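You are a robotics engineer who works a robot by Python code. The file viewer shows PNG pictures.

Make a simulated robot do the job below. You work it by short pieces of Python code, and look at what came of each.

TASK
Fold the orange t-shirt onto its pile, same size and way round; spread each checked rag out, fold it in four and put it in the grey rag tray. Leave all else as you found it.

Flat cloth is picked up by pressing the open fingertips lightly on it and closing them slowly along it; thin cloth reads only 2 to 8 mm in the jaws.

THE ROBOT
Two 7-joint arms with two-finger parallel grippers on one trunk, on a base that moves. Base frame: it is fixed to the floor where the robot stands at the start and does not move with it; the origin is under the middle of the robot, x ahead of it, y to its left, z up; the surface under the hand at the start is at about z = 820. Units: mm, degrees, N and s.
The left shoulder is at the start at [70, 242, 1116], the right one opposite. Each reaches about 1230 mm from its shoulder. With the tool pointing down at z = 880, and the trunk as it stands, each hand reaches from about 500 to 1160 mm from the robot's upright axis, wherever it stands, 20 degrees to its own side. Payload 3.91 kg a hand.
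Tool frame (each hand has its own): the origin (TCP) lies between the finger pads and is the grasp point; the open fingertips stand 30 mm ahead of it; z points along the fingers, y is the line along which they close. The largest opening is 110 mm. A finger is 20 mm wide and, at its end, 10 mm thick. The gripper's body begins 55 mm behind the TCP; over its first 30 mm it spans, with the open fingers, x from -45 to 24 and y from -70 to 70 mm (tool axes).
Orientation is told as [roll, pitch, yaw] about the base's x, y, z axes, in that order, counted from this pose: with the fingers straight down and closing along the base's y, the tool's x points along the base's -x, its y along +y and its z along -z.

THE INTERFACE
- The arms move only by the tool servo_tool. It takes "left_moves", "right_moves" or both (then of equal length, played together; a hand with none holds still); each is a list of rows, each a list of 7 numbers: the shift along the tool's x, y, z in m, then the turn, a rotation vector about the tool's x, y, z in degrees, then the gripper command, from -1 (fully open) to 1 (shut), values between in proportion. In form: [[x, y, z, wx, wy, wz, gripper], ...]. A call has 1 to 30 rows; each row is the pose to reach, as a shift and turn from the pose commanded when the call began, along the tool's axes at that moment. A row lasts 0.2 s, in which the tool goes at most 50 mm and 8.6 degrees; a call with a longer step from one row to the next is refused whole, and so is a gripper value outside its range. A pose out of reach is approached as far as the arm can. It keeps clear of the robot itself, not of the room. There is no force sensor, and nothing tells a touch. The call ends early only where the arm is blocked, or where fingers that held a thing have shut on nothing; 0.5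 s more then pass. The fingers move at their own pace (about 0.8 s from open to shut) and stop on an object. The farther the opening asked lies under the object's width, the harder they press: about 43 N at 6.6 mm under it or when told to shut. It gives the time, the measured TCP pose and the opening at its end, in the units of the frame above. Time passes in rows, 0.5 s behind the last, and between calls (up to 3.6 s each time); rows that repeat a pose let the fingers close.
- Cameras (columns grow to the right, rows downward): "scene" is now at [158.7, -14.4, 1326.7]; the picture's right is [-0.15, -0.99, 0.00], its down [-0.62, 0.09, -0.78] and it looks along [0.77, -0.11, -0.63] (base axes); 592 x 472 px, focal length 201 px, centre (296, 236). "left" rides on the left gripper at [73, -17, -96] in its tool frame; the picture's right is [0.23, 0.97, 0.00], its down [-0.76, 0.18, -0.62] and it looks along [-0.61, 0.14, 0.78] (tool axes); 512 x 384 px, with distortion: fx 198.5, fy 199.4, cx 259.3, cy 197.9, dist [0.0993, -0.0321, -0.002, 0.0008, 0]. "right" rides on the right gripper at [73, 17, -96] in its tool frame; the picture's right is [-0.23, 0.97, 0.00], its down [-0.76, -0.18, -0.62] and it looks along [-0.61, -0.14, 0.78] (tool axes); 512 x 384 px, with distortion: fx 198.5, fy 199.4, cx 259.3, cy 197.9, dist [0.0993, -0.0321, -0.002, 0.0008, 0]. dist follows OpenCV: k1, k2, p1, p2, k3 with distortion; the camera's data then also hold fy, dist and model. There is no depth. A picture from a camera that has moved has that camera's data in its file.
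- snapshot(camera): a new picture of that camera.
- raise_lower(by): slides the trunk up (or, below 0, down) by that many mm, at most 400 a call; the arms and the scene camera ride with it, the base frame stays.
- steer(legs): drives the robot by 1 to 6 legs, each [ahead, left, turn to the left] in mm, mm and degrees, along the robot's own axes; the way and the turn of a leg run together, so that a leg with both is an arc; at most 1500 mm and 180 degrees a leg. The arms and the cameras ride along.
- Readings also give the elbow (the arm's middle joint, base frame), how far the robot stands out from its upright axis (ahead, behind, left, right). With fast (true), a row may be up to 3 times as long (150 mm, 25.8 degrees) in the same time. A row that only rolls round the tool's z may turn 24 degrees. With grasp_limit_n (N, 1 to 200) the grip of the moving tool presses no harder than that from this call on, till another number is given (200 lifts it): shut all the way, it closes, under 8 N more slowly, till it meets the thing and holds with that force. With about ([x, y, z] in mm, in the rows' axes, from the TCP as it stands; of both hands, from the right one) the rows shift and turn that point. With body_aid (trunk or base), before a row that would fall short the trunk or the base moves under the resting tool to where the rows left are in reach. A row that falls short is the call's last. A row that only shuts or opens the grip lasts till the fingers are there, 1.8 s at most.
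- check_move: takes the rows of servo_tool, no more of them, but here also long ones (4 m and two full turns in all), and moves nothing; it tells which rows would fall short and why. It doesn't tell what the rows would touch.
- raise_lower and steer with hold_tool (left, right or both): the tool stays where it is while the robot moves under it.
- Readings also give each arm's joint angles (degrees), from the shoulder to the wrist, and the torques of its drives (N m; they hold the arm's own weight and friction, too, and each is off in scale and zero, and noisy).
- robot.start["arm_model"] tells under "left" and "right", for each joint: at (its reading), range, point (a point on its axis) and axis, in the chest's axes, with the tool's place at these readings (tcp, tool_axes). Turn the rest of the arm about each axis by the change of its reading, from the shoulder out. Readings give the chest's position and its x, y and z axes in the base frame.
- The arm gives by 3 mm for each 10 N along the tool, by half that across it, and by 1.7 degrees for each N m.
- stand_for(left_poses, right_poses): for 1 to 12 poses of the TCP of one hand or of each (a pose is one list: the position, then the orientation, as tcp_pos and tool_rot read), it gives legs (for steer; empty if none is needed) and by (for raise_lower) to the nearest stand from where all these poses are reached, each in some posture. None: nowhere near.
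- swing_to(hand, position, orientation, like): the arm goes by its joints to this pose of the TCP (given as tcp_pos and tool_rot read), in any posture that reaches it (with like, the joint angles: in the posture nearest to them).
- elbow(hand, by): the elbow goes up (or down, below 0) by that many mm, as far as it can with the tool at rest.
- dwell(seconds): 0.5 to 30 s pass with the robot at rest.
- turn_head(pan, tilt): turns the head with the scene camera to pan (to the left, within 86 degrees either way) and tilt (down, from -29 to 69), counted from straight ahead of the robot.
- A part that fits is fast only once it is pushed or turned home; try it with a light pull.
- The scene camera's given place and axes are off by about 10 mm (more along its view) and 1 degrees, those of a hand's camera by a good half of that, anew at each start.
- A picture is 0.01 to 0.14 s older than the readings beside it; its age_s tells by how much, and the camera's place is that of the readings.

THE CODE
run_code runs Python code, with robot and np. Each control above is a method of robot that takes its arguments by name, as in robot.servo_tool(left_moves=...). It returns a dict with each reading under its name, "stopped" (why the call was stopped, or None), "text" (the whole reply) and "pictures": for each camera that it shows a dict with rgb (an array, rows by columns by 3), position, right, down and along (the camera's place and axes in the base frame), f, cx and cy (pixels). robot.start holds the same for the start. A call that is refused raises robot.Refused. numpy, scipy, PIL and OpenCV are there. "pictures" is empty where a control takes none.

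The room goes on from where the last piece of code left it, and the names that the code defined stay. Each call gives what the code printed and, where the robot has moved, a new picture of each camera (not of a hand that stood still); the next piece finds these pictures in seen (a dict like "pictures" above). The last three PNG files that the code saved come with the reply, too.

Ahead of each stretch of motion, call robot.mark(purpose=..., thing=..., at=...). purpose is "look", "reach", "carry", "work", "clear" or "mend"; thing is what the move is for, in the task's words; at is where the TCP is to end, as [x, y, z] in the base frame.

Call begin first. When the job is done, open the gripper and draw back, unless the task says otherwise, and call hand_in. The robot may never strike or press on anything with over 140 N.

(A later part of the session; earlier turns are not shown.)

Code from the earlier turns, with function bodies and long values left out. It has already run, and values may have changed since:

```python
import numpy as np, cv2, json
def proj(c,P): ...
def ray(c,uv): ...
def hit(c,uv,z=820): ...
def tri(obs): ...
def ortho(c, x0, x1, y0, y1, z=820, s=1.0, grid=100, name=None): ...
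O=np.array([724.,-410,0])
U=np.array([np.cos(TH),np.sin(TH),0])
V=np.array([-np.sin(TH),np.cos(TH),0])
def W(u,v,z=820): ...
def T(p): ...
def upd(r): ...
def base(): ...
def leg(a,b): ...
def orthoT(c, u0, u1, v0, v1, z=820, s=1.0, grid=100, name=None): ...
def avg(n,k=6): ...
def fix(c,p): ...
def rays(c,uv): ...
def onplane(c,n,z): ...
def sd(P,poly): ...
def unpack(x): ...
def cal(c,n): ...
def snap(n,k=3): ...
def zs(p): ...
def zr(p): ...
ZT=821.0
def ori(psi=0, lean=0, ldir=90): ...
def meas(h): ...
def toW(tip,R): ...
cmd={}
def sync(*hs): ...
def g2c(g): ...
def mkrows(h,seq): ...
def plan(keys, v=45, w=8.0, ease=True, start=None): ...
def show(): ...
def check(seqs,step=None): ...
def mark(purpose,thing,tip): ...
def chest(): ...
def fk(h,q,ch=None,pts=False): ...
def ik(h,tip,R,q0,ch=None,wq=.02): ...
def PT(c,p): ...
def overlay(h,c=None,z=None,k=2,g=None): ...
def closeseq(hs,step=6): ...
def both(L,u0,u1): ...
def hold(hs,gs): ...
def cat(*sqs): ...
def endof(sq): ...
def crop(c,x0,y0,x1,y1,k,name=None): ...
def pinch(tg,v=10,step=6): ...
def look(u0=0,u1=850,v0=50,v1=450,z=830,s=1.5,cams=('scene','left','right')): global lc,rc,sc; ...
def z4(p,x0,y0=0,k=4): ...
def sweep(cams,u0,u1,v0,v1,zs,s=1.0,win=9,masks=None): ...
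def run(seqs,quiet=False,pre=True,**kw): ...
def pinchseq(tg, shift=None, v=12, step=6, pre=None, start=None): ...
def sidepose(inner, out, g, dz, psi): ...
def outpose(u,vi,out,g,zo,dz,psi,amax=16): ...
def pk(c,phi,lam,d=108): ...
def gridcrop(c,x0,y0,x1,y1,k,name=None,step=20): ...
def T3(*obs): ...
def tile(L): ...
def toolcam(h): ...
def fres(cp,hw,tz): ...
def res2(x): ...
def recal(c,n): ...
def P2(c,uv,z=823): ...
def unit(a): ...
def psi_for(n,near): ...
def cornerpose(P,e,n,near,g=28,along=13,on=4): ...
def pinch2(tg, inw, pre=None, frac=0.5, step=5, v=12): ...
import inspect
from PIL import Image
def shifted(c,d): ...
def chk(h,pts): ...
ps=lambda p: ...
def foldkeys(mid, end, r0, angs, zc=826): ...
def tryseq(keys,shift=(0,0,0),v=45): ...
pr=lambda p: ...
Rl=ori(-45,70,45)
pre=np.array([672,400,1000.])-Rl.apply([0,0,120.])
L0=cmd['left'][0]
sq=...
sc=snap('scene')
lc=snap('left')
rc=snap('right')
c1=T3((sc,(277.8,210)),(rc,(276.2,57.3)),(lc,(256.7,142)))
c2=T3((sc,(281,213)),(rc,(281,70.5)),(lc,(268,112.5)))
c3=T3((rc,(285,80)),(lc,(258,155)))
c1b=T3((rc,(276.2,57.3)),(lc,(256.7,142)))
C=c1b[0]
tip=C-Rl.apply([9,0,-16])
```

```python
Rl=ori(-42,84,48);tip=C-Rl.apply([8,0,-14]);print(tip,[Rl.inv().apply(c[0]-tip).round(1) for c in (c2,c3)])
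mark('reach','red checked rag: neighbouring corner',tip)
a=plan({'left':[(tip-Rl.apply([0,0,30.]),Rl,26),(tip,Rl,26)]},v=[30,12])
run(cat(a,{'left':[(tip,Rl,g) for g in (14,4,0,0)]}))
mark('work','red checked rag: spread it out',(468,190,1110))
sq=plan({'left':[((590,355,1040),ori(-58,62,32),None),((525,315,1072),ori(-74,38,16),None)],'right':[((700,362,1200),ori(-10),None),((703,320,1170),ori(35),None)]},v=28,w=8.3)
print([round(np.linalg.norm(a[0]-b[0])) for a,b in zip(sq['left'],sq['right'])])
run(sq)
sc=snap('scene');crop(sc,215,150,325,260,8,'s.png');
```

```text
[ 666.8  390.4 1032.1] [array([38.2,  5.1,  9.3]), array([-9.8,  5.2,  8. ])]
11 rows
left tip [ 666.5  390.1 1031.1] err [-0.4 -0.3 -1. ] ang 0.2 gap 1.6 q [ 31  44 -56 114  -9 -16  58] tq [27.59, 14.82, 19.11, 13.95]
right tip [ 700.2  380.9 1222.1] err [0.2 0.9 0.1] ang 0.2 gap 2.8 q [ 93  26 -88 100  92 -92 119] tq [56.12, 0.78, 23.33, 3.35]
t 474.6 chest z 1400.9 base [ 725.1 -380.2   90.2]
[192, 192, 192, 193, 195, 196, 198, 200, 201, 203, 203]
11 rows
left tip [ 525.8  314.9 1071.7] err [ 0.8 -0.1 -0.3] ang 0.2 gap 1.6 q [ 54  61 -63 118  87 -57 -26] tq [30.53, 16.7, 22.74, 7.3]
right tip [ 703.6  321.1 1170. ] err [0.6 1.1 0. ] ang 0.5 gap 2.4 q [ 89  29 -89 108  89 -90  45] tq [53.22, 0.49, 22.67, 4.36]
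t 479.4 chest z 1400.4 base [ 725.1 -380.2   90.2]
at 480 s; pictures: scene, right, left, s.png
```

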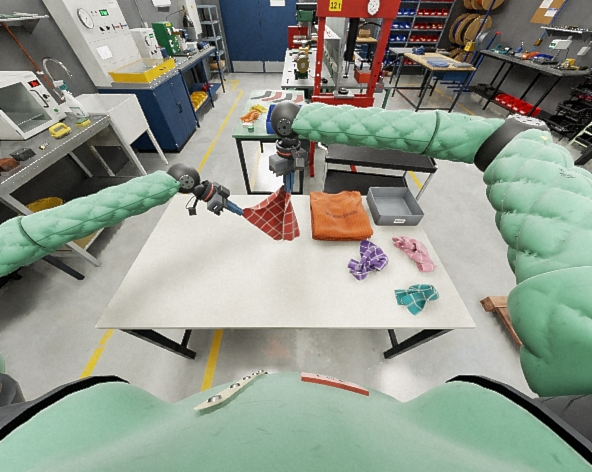

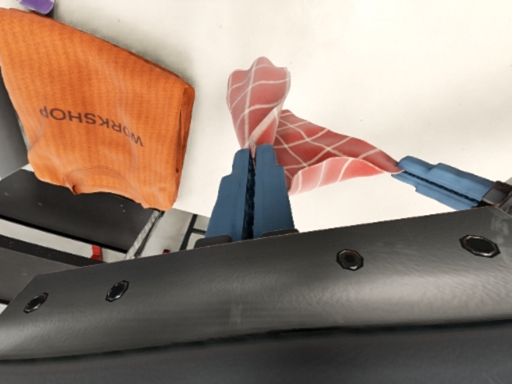

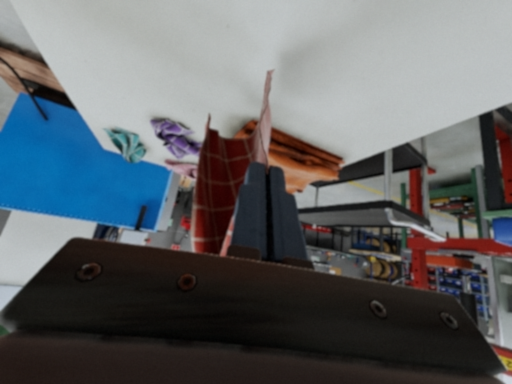

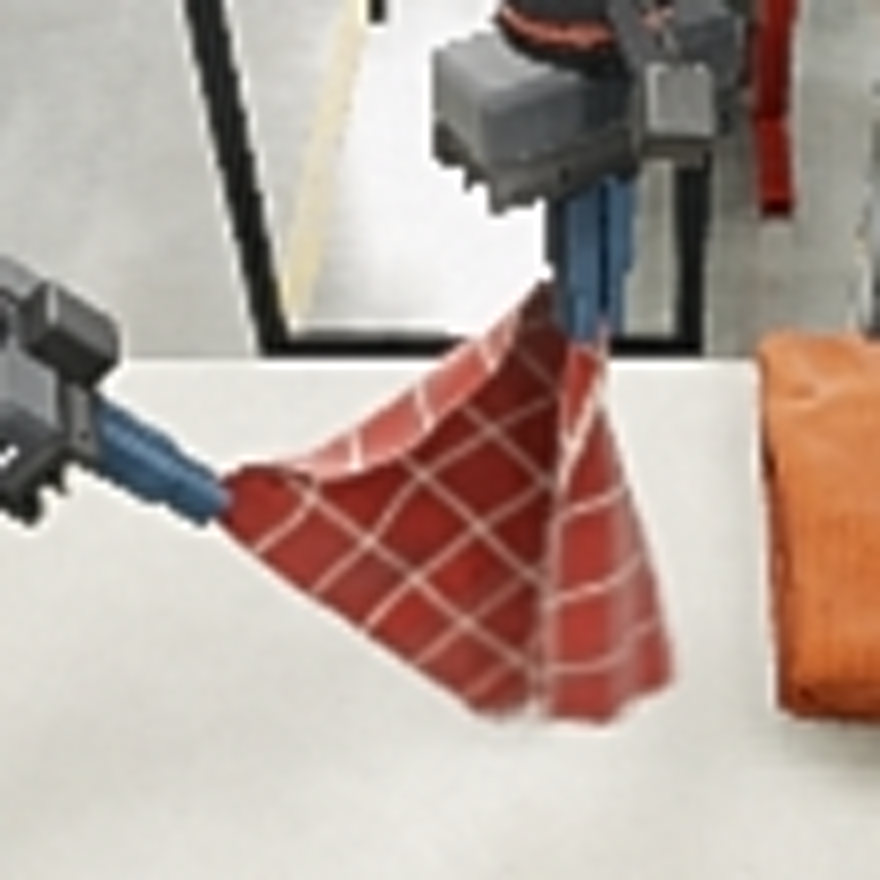

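```python
TH=-20.;E=np.array([np.cos(np.radians(TH)),np.sin(np.radians(TH)),0]);F=np.array([-E[1],E[0],0]);C0=np.array([485,195,0.])
def FP(x,s,z): return C0+E*x+F*s+np.array([0,0,z])
def FQ(p): d=np.array([p[0],p[1],0])-C0;return np.array([d@E,d@F])
def oL(lean=0,dth=0): return ori(-90+TH+dth,lean,90+TH+dth)
def oR(lean=0,dth=0): return ori(90+TH+dth,lean,90+TH+dth)
sq=plan({'left':[((440,272,1095),ori(-92,18,0),None),(FP(-121.5,0,1108),oL(),None)],'right':[((655,240,1130),ori(55),None),(FP(121.5,0,1088),oR(),None)]},v=32,w=8.3)
print([round(np.linalg.norm(a[0]-b[0])) for a,b in zip(sq['left'],sq['right'])])
run(sq)
sc=snap('scene');crop(sc,170,170,300,300,7,'s.png');
```

```text
[205, 210, 215, 222, 228, 235, 242, 244]
8 rows
left tip [ 371.7  237.  1107.8] err [ 0.9  0.5 -0.2] ang 0.1 gap 1.6 q [ 65  68 -70 125  80 -93 -55] tq [26.98, 13.01, 21.59, 4.51]
right tip [ 599.2  154.4 1088.2] err [0.  0.9 0.2] ang 0.2 gap 2.4 q [ 85  18 -96 120  82 -86  32] tq [48.48, 0.76, 21.73, 6.47]
t 483.8 chest z 1401.7 base [ 725.1 -380.2 1247.9]
at 485 s; pictures: scene, right, left, s.png
```

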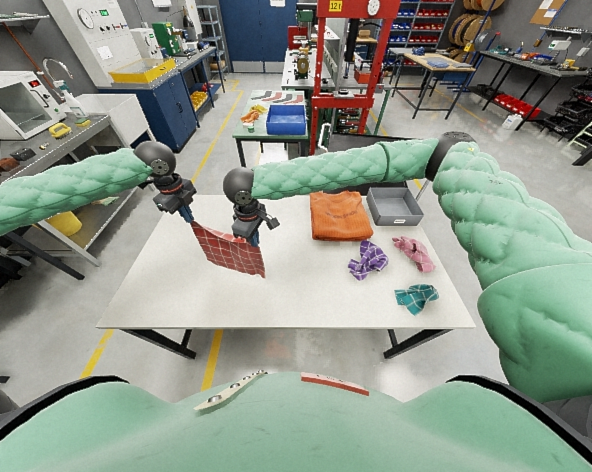

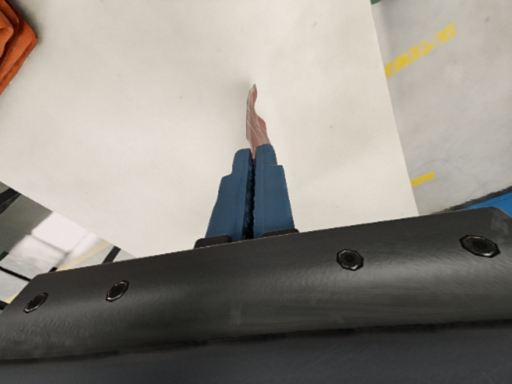

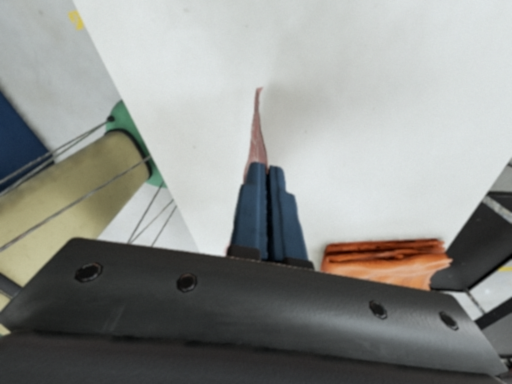

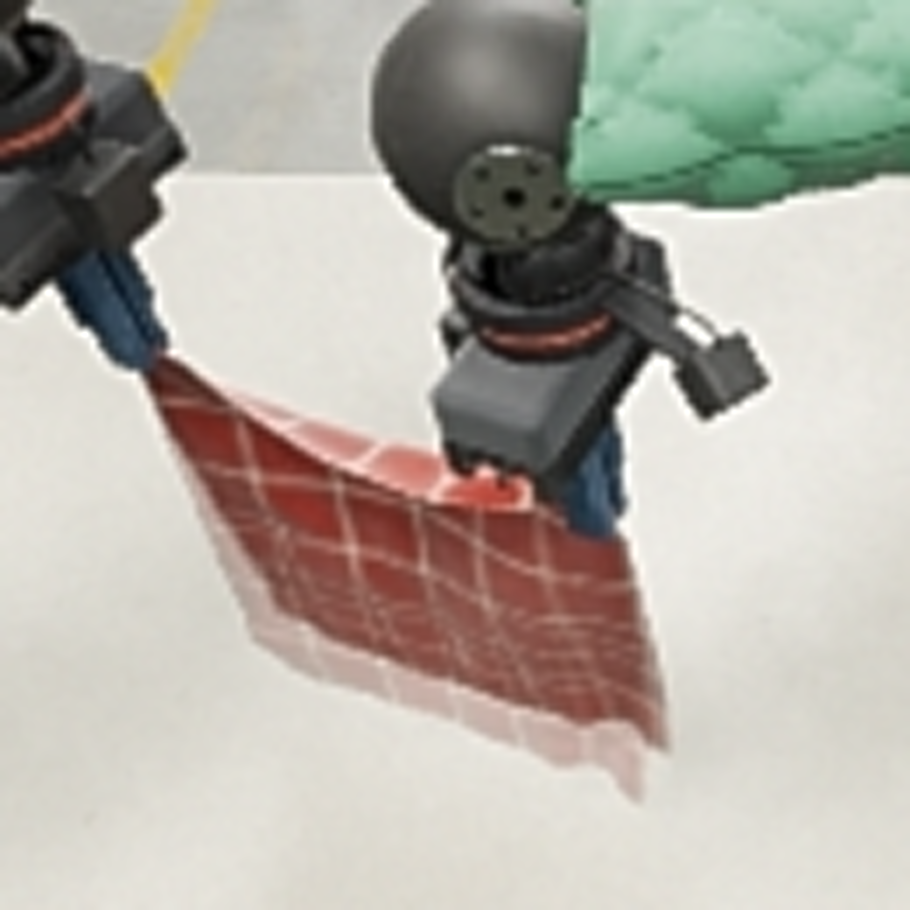

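```python
import types
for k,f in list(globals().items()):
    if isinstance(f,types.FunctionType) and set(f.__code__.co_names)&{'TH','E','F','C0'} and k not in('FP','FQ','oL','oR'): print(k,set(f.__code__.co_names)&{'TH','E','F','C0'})
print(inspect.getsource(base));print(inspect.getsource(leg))
TH=np.arctan2(U[1],U[0]);print(base())
WA=-20.
def oL(lean=0,dth=0): return ori(-90+WA+dth,lean,90+WA+dth)
def oR(lean=0,dth=0): return ori(90+WA+dth,lean,90+WA+dth)
def layseq(lag=20,half=121.5,z0=1080,lean=(0,-8,-16,-24,-28)):
    P=[(10,z0),(86,z0-62),(178,z0-155),(248,858),(325,840)];k=[0,.3,.6,.85,1]
    return plan({'left':[(FP(-half,s,z),oL(l),None) for (s,z),l in zip(P,lean)],'right':[(FP(half,s-lag*q,z-lag*(1-q)),oR(l),None) for (s,z),l,q in zip(P,lean,k)]},v=[36,36,36,32,26])
sq=layseq();check(sq);
```

```text
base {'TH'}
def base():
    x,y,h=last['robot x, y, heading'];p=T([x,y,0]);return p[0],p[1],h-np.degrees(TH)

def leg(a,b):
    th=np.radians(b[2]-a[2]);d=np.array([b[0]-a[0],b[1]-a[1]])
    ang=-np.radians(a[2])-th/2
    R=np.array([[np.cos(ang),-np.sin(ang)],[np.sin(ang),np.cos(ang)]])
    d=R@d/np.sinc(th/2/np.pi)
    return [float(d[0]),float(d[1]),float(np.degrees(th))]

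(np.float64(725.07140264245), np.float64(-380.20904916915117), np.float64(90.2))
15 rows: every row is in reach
at 488 s; pictures: scene
```

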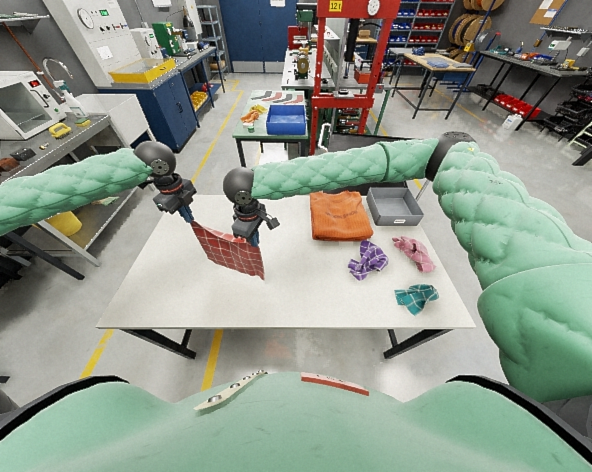

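```python
def orthoF(c,x0,x1,s0,s1,z=823,k=1.6,grid=50):
    xs=np.arange(x0,x1,1/k);ss=np.arange(s1,s0,-1/k);S_,X_=np.meshgrid(ss,xs,indexing='ij')
    Pt=C0+X_[...,None]*E+S_[...,None]*F
    Pw=O+Pt[...,0:1]*U+Pt[...,1:2]*V+np.array([0,0,z])
    uv=np.nan_to_num(proj(c,Pw),nan=-10).astype(np.float32)
    o=cv2.remap(np.ascontiguousarray(c['rgb']),uv[...,0],uv[...,1],cv2.INTER_CUBIC);g=o.copy()
    gx=np.arange(np.ceil(x0/grid)*grid,x1,grid);gs=np.arange(np.ceil(s0/grid)*grid,s1,grid)
    for s in gs: r=int((s1-s)*k);cv2.line(g,(0,r),(o.shape[1],r),(0,200,255),1)
    for x in gx: r=int((x-x0)*k);cv2.line(g,(r,0),(r,o.shape[0]),(0,200,255),1)
    o=cv2.addWeighted(o,.6,g,.4,0)
    for s in gs: cv2.putText(o,str(int(s)),(2,int((s1-s)*k)-2),0,.45,(0,0,255),1)
    for x in gx: cv2.putText(o,str(int(x)),(int((x-x0)*k)+2,12),0,.45,(0,0,255),1)
    return o
def lookF(x0=-180,x1=180,s0=40,s1=380,z=823,k=1.7,cams=('scene','left','right')):
    global sc,lc,rc
    sc=snap('scene');lc=snap('left');rc=snap('right');d=dict(scene=sc,left=lc,right=rc)
    Image.fromarray(np.hstack([orthoF(d[n],x0,x1,s0,s1,z,k) for n in cams])).save('a.png')
mark('work','red checked rag: spread it out on the table',sq['left'][-1][0])
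run(sq);lookF()
```

```text
15 rows
left tip [483.  542.  840.7] err [1.  0.1 0.7] ang 0.3 gap 1.6 q [  66   17  -81   41   75 -101  -86] tq [53.81, 1.81, 15.62, 4.52]
right tip [704.  440.6 839.8] err [ 0.6  0.5 -0.2] ang 0.1 gap 2.4 q [ 68  15 -93  61 101 -84 -27] tq [60.23, -0.14, 18.96, 7.71]
t 491.6 chest z 1400.6 base [ 725.1 -380.3   90.2]
at 492 s; pictures: scene, right, left, a.png
```

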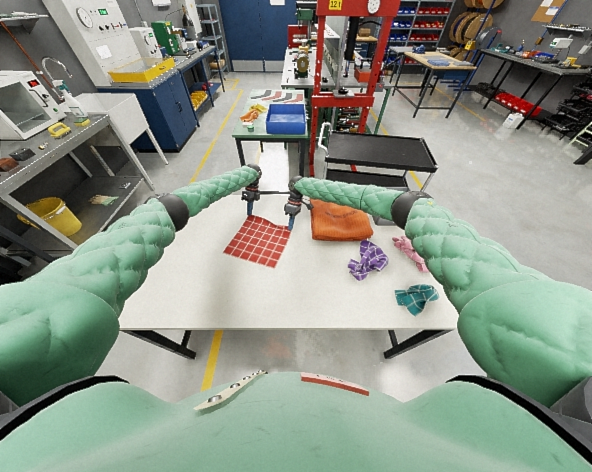

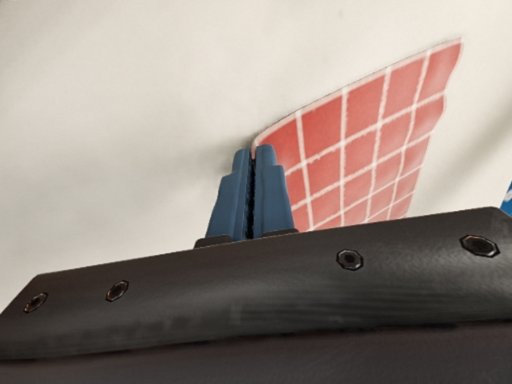

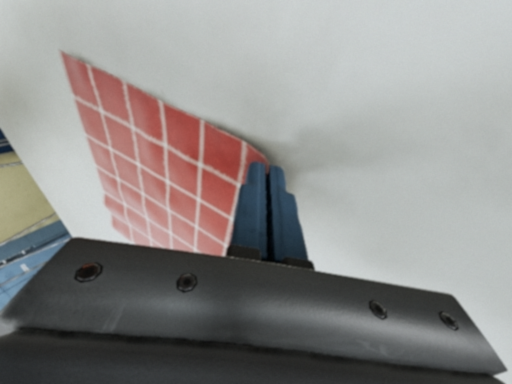

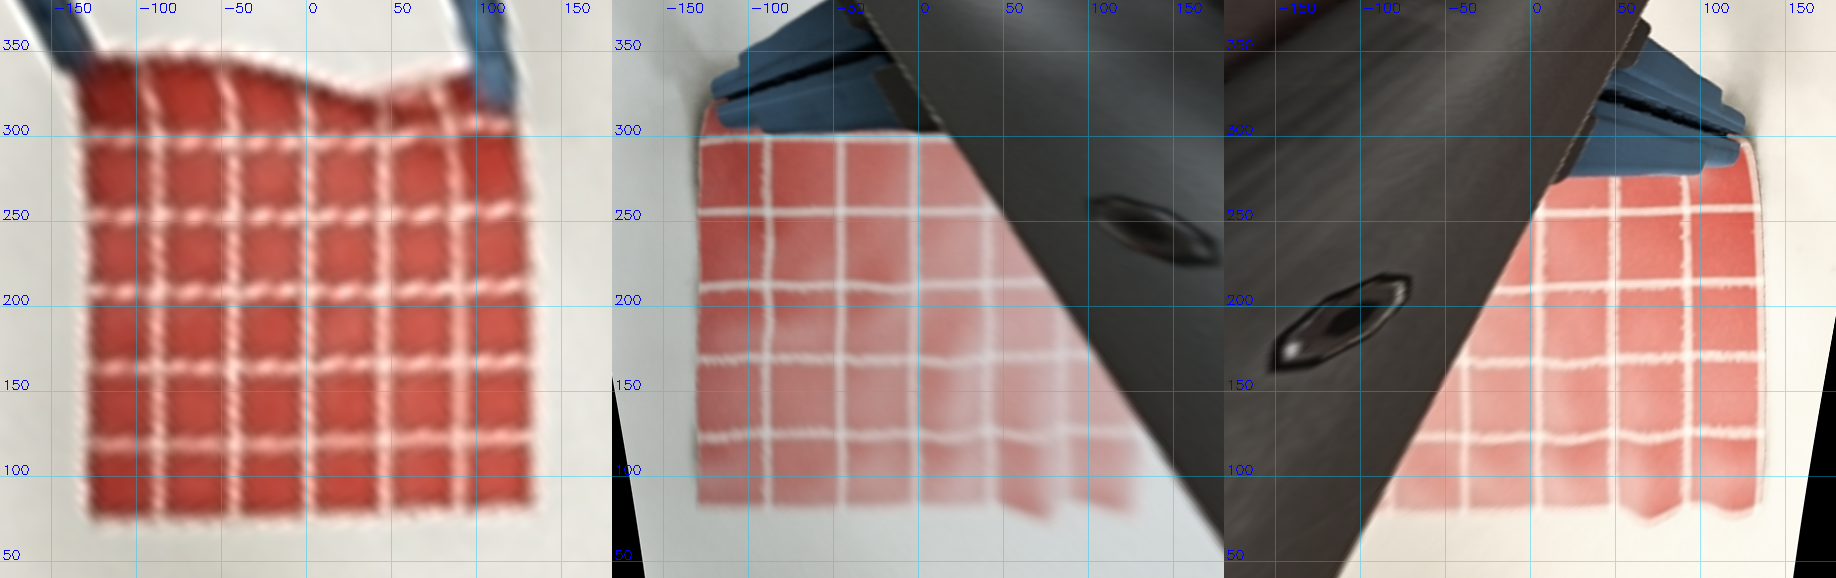

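```python
def arcF(x0,x1,s0,s1,angs,ks,zc=826):
    c=(s0+s1)/2;r=(s0-s1)/2
    return [FP(x0+(x1-x0)*a/180,c+r*k*np.cos(np.radians(a)),zc+r*k*np.sin(np.radians(a))) for a,k in zip(angs,ks)]
angs=[42,90,135,163];ks=[.93,.88,.93,.99]
KL=arcF(-121.5,-121,328,102,angs,ks)+[FP(-121,102,841)];KR=arcF(121.5,123.5,308,122,angs,ks)+[FP(123.5,122,836)]
sq=plan({'left':[(p,oL(l),None) for p,l in zip(KL,(-16,4,24,38,42))],'right':[(p,oR(l),None) for p,l in zip(KR,(-18,-2,6,5,2))]},v=[30,30,30,26,14])
print([round(np.linalg.norm(a[0]-b[0])) for a,b in zip(sq['left'],sq['right'])])
mark('work','red checked rag: first fold',KL[-1])
run(sq);lookF(s0=40,s1=260,z=824)
Image.fromarray(np.hstack([crop(lc,160,80,400,260,4),crop(rc,130,70,370,250,4)])).save('b.png')
```

```text
[244, 244, 244, 244, 244, 244, 244, 245, 245, 245, 245, 245, 245, 245]
14 rows
left tip [406.5 331.7 841.2] err [ 0.4 -0.5  0.2] ang 0.1 gap 1.6 q [ 37  63 -72 112  23 -39 -39] tq [25.01, 23.44, 19.6, 10.97]
right tip [642.4 267.8 835.7] err [-0.4  0.4 -0.3] ang 0.2 gap 2.4 q [  72   19 -106   99   66  -73   17] tq [51.28, 0.09, 20.95, 9.35]
t 495.1 chest z 1400.8 base [ 725.1 -380.3   90.2]
at 495 s; pictures: scene, right, left, a.png, b.png
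```

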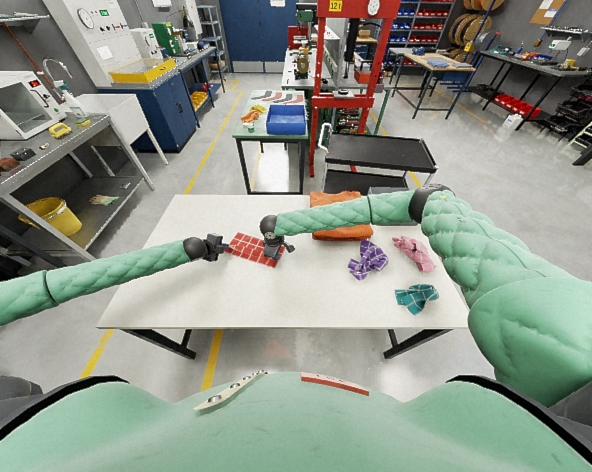

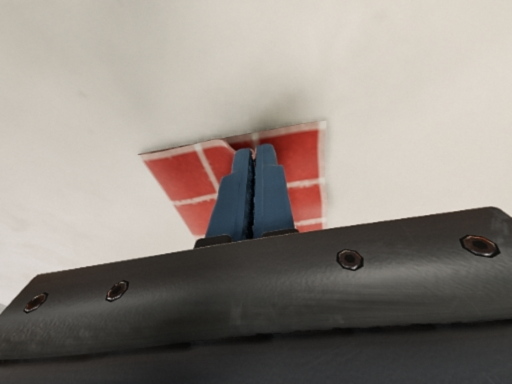

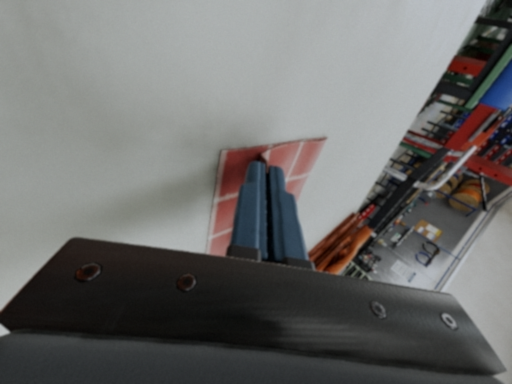

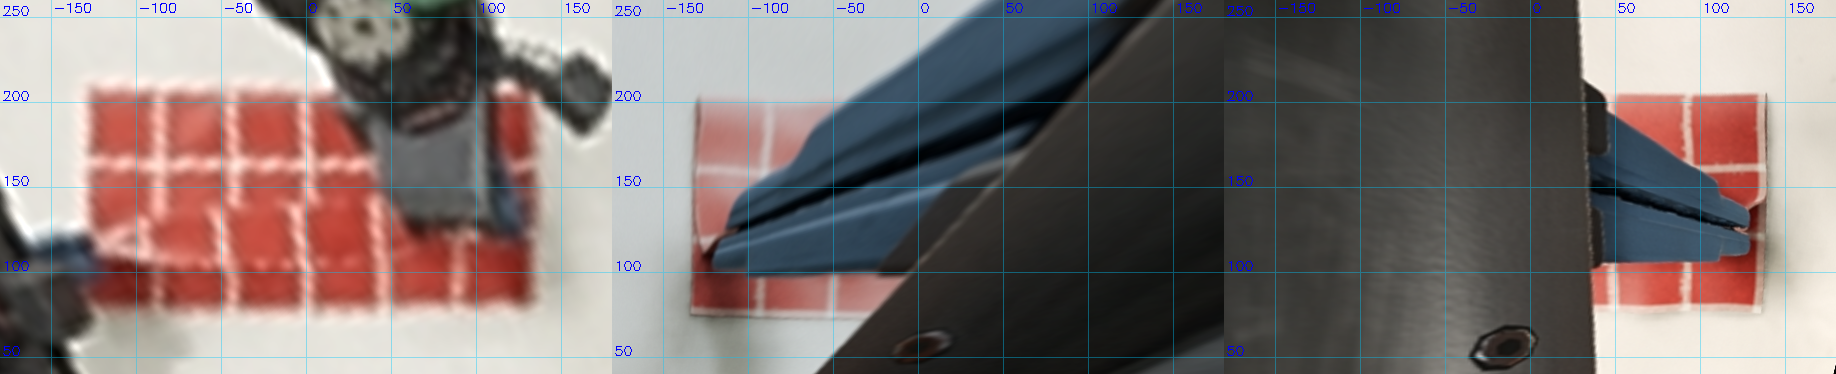

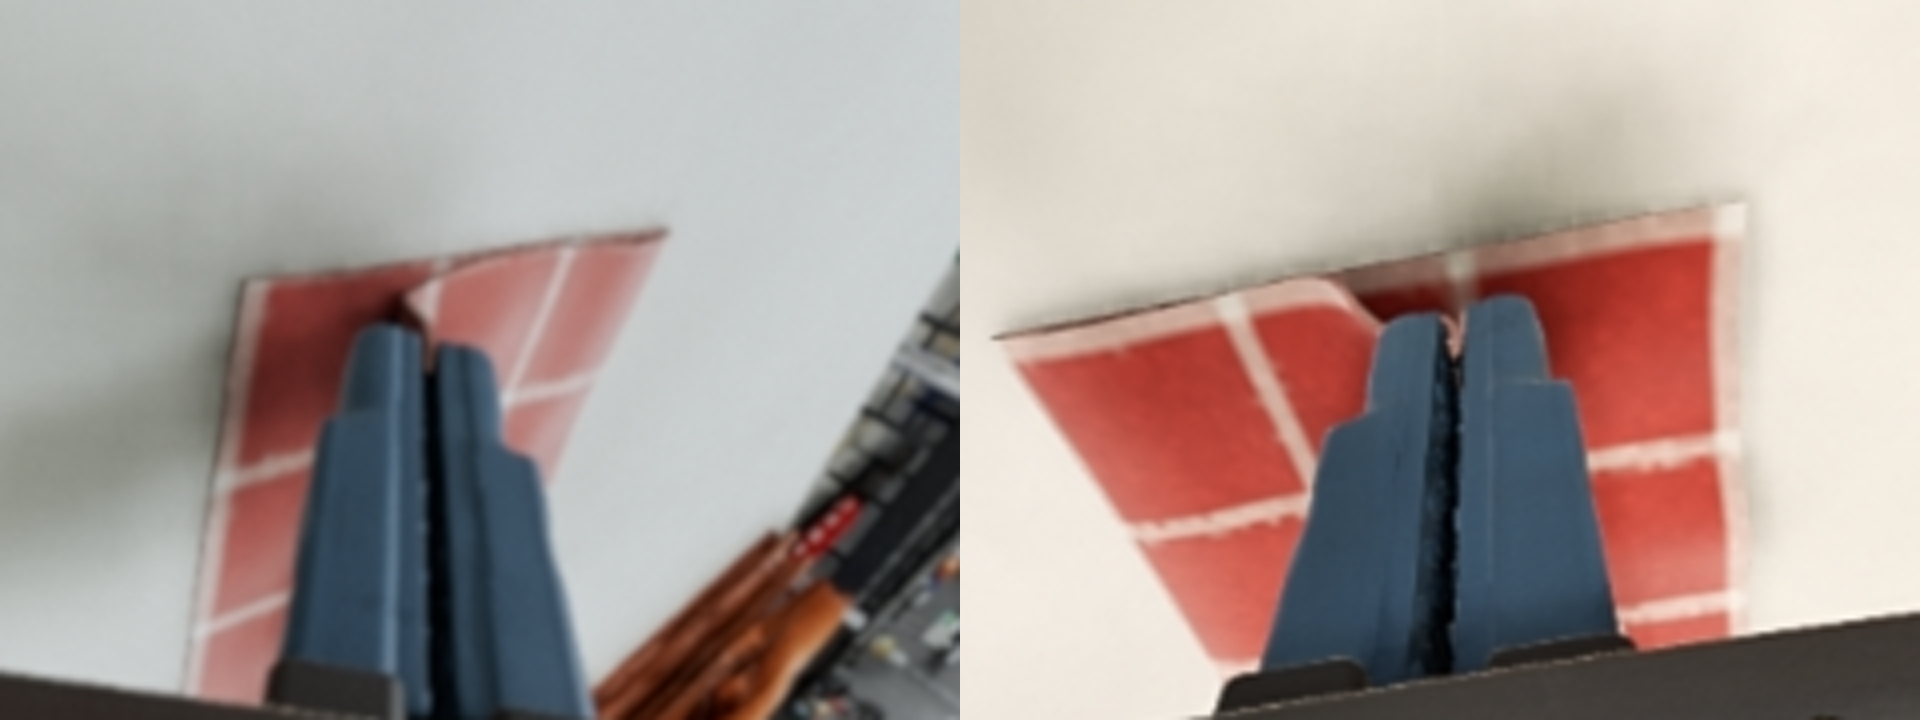

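```python
a=plan({'left':[(FP(-121.5,90,837.5),oL(42),None)],'right':[(FP(124,110,829),oR(0),None)]},v=9)
run(a,quiet=True)
mark('clear','red checked rag',FP(-125,40,880))
Rt=ori(90+WA,0.5,270+WA)
b={'left':[(FP(-121.5,90,837.5),oL(42),20),(FP(-121.5,84,836.5),oL(40),20),(FP(-122,72,835),oL(34),20),(FP(-123,58,836),oL(28),20),(FP(-125,45,848),oL(21),20),(FP(-132,38,875),oL(14),20),(FP(-150,35,905),oL(7),20)],
   'right':[(FP(124,124,829),Rt,30),(FP(124,125,835),Rt,30),(FP(124,131,835),Rt,30),(FP(124,137,829),Rt,30),(FP(124,138,823),Rt,30),(FP(124,138,819),Rt,30),(FP(124,138,819),Rt,30)]}
run(b)
rc=snap('right');crop(rc,130,70,390,250,4,'b.png');
```

```text
7 rows
left tip [356.1 278.5 904.8] err [ 0.1 -0.7 -0.2] ang 0.2 gap 20.0 q [ 54  65 -78 114  64 -71 -60] tq [27.83, 17.08, 21.53, 8.84]
right tip [648.2 283.4 821.9] err [-0.5  1.1  2.9] ang 0.4 gap 29.6 q [  71   20 -105   96   68  -71   13] tq [47.58, 0.35, 17.12, 7.88]
t 497.9 chest z 1401.2 base [ 725.1 -380.3   90.2]
at 498 s; pictures: scene, right, left, b.png
```

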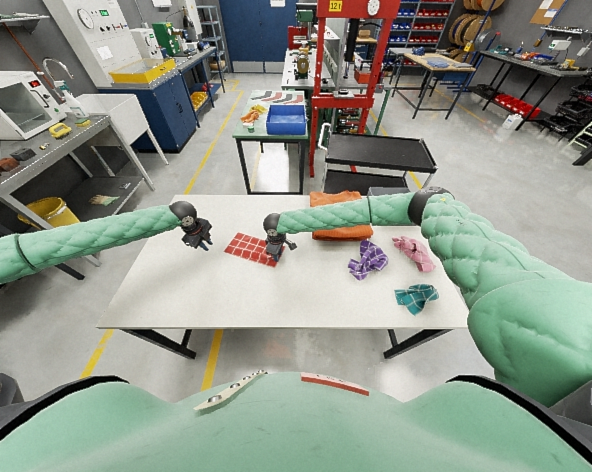

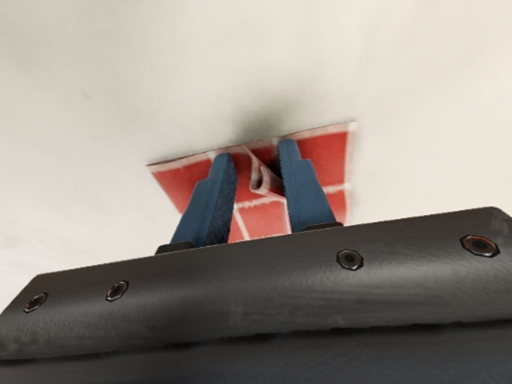

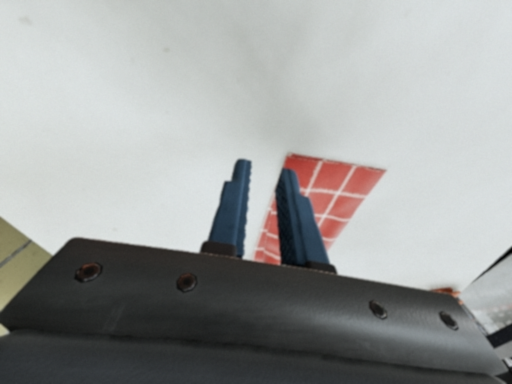

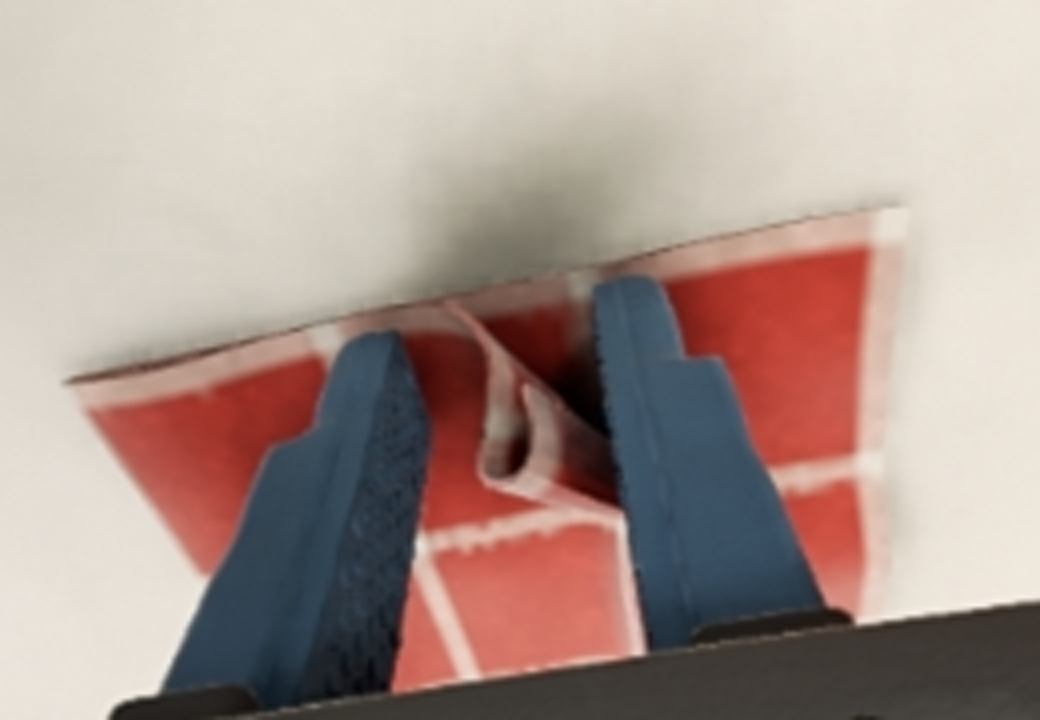

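```python
rc0=rc
mark('mend','red checked rag: hooked corner',FP(124,140,872))
run(plan({'right':[(FP(124,138,874),Rt,30)],'left':[((330,280,960),oL(0),None)]},v=25))
rc=snap('right');sc=snap('scene')
Image.fromarray(np.hstack([crop(rc0,200,120,320,220,8),crop(rc,200,90,320,190,8)])).save('b.png')
lookF(s0=40,s1=260,z=824,cams=('scene','right'),k=2.2)
```

```text
4 rows
left tip [330.  280.2 960.3] err [-0.   0.2  0.3] ang 0.3 gap 20.0 q [ 58  66 -76 113  72 -81 -63] tq [28.85, 15.51, 21.9, 6.23]
right tip [649.  283.1 873.7] err [ 0.3  0.9 -0.3] ang 0.2 gap 29.6 q [  74   21 -104  100   71  -74   14] tq [51.52, 0.33, 21.26, 8.62]
t 499.1 chest z 1400.7 base [ 725.1 -380.3   90.2]
at 499 s; pictures: scene, right, left, b.png, a.png
```

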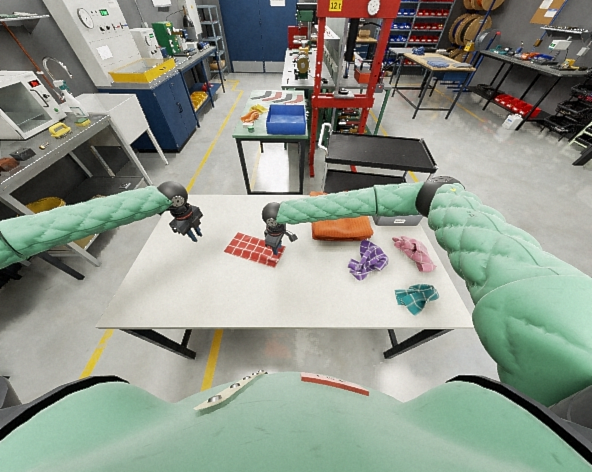

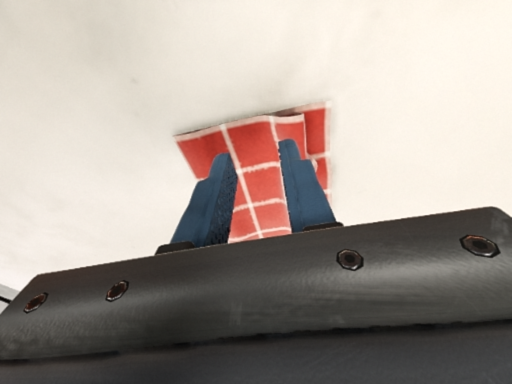

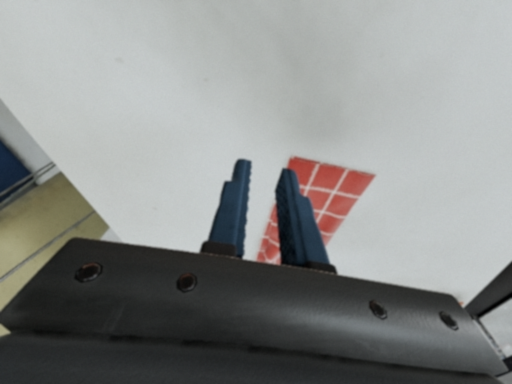

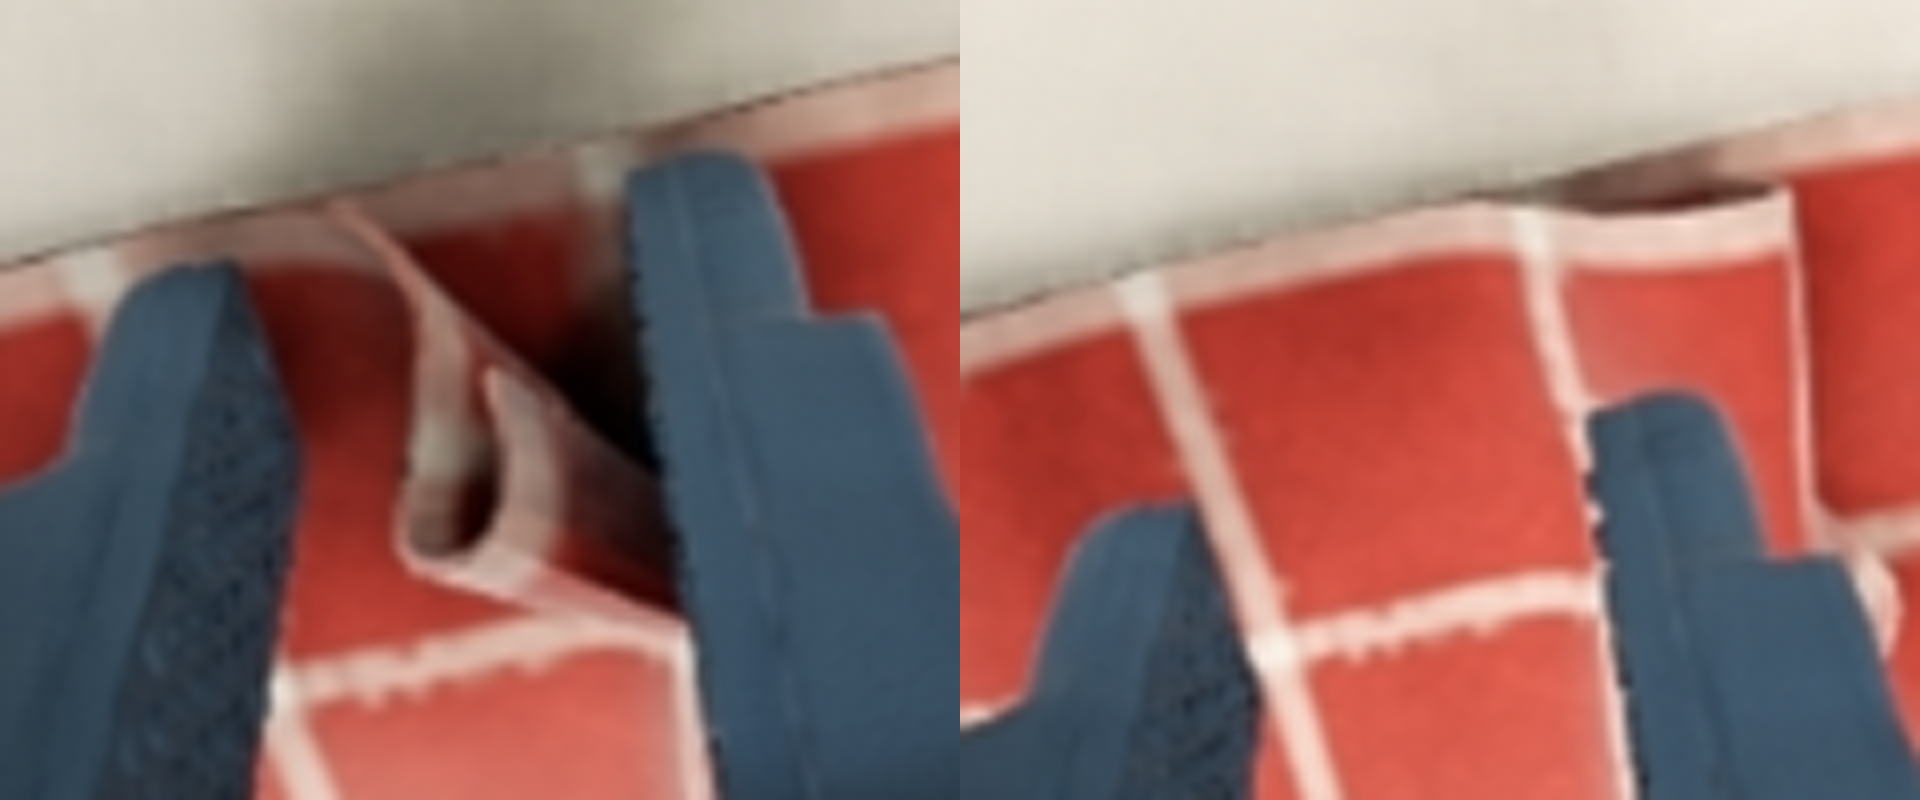

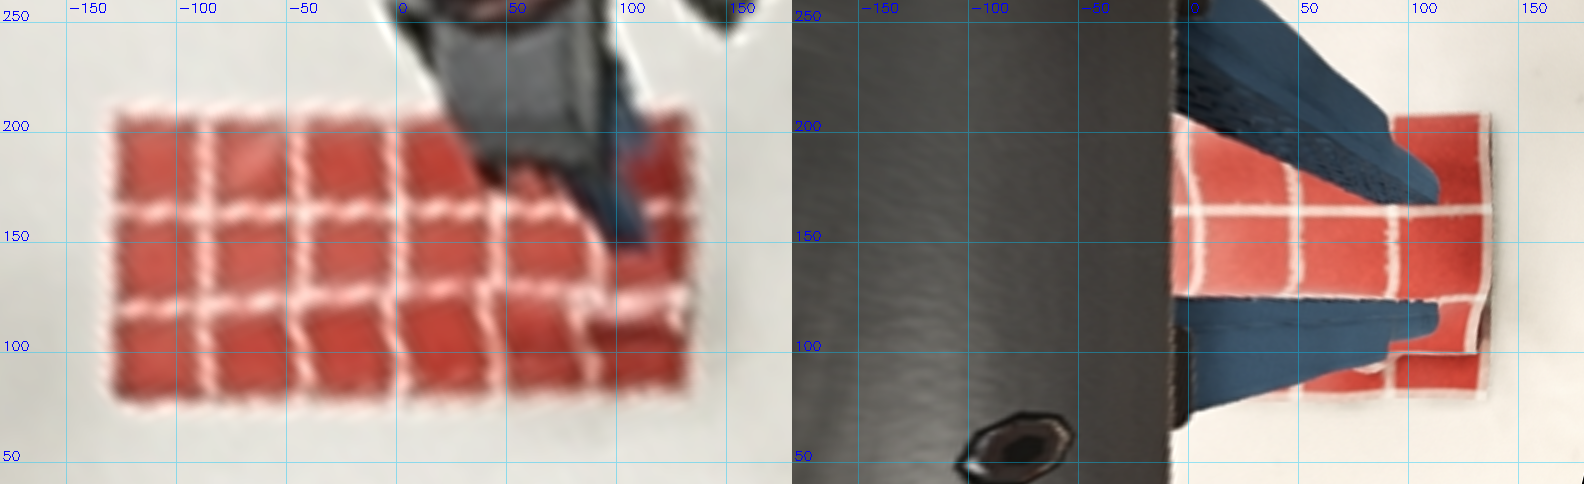

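```python
def scooppose(P,n,psi,a,h,g,lam=2.7,z0=ZT):
    l=np.radians(lam);Q=np.array([P[0],P[1],z0])+n*a+np.array([0,0,h])
    return Q+(n*np.cos(l)+np.array([0,0,np.sin(l)]))*g/2,ori(psi,lam,np.degrees(np.arctan2(n[1],n[0]))),g
Pe=FP(-130,141,0)
mark('reach','red checked rag: short edge',scooppose(Pe,E,WA,-7,0,90)[0])
run(plan({'right':[(FP(20,142,890),ori(WA+45),60),scooppose(Pe,E,WA,-8,38,90)],'left':[((270,280,985),None,None),((230,290,1000),None,30)]},v=40,w=8.4))
lookF(s0=40,s1=260,z=823,cams=('scene','right'),k=2.2)
```

```text
12 rows
left tip [ 230.4  289.5 1000.1] err [ 0.4 -0.5  0.1] ang 0.3 gap 29.6 q [ 59  73 -73 110  77 -81 -74] tq [26.7, 18.72, 22.44, 5.28]
right tip [446.1 360.2 861.4] err [0.3 0.9 0.3] ang 0.1 gap 89.6 q [ 67  -2 -93  69  69 -82  94] tq [55.08, -6.33, 19.63, 9.9]
t 502.7 chest z 1400.4 base [ 725.1 -380.3   90.2]
at 503 s; pictures: scene, right, left, a.png
```

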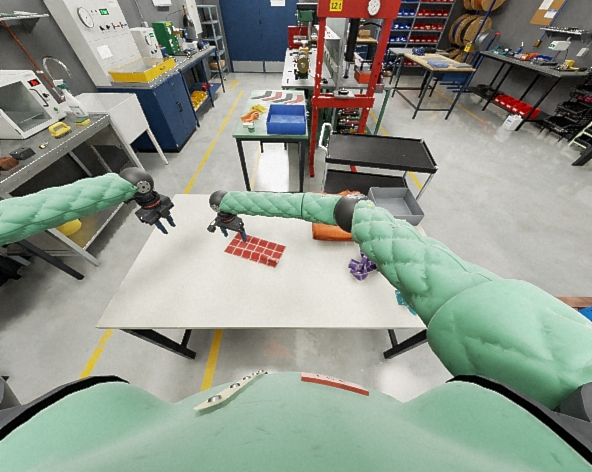

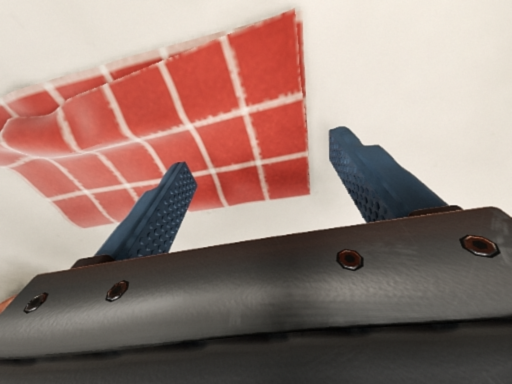

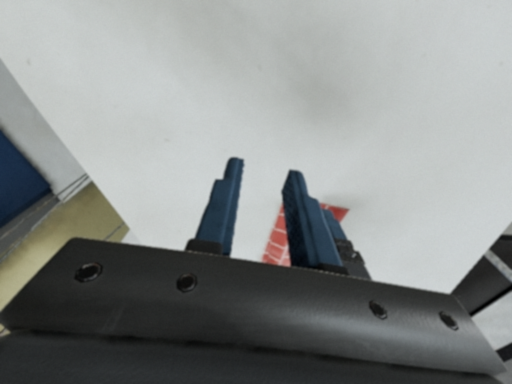

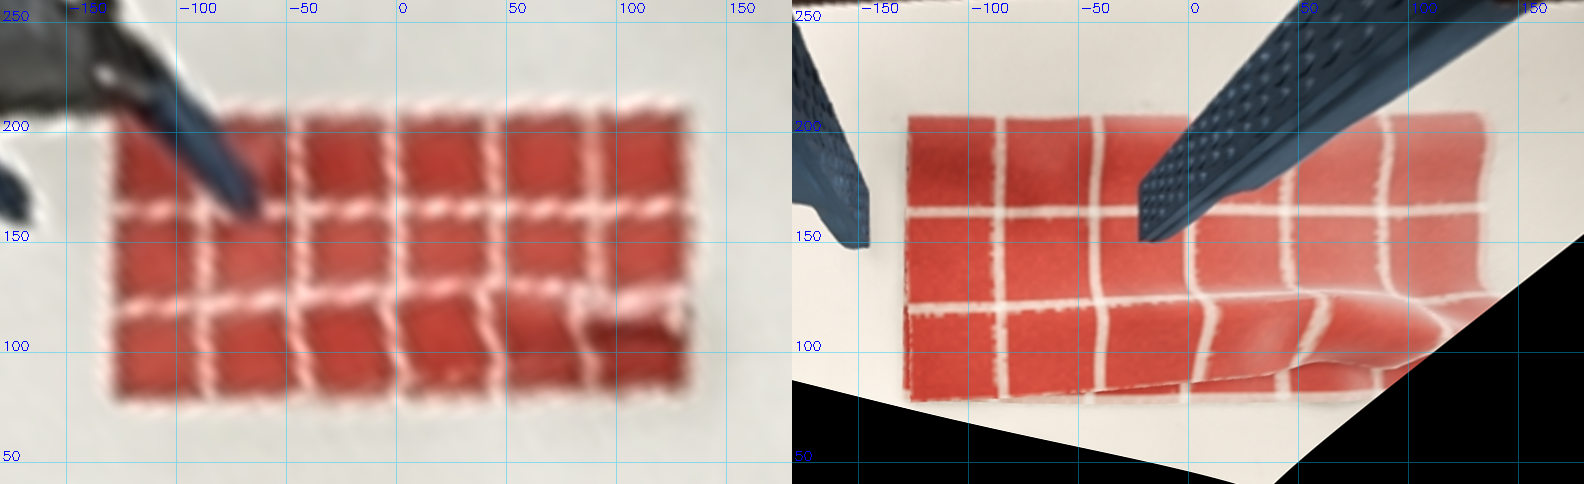

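```python
Pe=FP(-129,141.5,0)
def scoopseq(h,P,n,psi,z0=ZT,end=None,g0=90):
    S=lambda a,hh,g=g0:scooppose(P,n,psi,a,hh,g,z0=z0)
    a=plan({h:[S(-7,10),S(-7,-.9)]},v=[25,7])
    b={h:[S(-2,-.9),S(3,-.9),S(7,1.5),S(11,5.5),S(16,10.5),S(22,15.5,g0-10),S(29,18.5,g0-22),S(36,19.5,g0-34)]}
    return cat(a,b)
mark('work','red checked rag: second fold',FP(115,141,838))
run(scoopseq('right',Pe,E,WA))
rc=snap('right');lc=snap('left');sc=snap('scene')
Image.fromarray(np.hstack([crop(rc,140,0,420,240,3),crop(sc,205,215,285,275,12)])).save('b.png')
```

```text
12 rows
left tip [ 230.   289.6 1000. ] err [-0.  -0.4  0. ] ang 0.3 gap 29.6 q [ 59  73 -73 110  77 -81 -74] tq [26.71, 18.09, 22.8, 5.66]
right tip [471.9 350.9 841.6] err [-0.4  0.7 -0.2] ang 0.1 gap 55.6 q [ 66   0 -94  72  68 -82  95] tq [54.36, -5.76, 20.06, 9.85]
t 505.3 chest z 1400.4 base [ 725.1 -380.3   90.2]
at 505 s; pictures: scene, right, b.png
```

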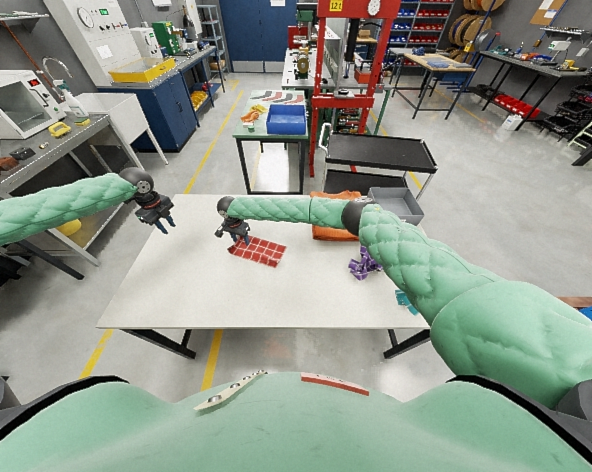

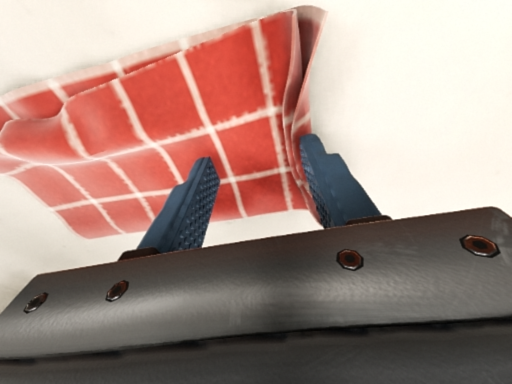

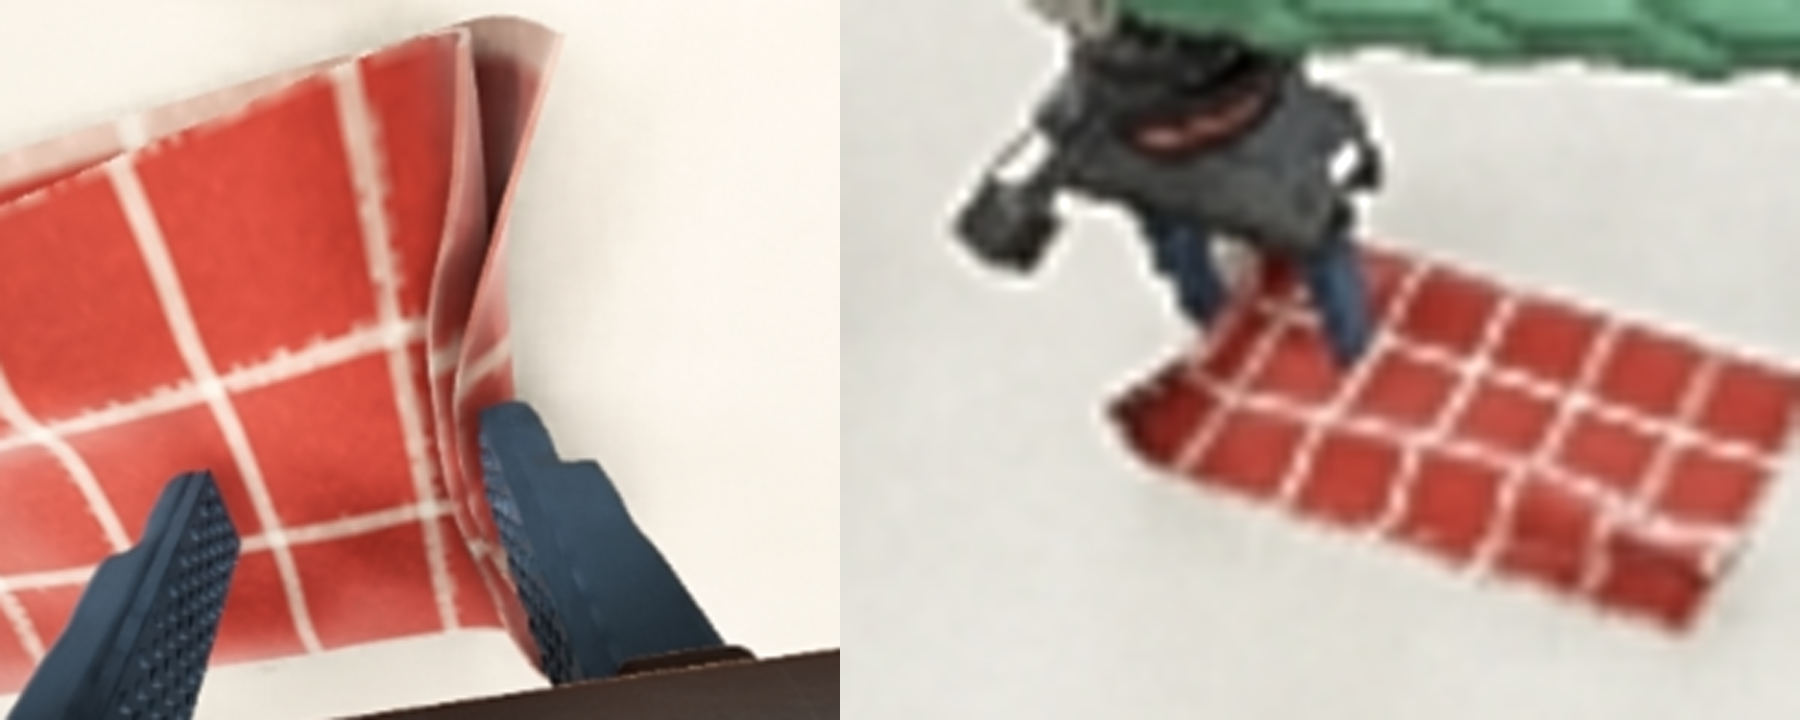

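```python
S=lambda a,hh,g:scooppose(Pe,E,WA,a,hh,g)
run({'right':[S(35,15,42),S(35,11.5,28),S(35,11,14),S(35,11,4),S(35,11,0),S(35,11,0)]})
lookF(s0=40,s1=260,z=823,cams=('scene','right'),k=2.2)
crop(rc,140,0,420,240,3,'b.png');print(FQ(meas('right')[0]))
```

```text
6 rows
left tip [ 230.1  289.6 1000.1] err [ 0.1 -0.4  0.1] ang 0.3 gap 29.6 q [ 59  73 -73 110  77 -81 -74] tq [26.07, 18.28, 22.49, 5.14]
right tip [445.4 361.  832.1] err [0.4 0.9 0.1] ang 0.1 gap 0.0 q [ 65  -3 -94  66  67 -81  93] tq [53.73, -6.42, 19.6, 10.1]
t 506.6 chest z 1400.4 base [ 725.1 -380.2   90.2]
[-93.9 142.4]
at 507 s; pictures: scene, right, a.png, b.png
```

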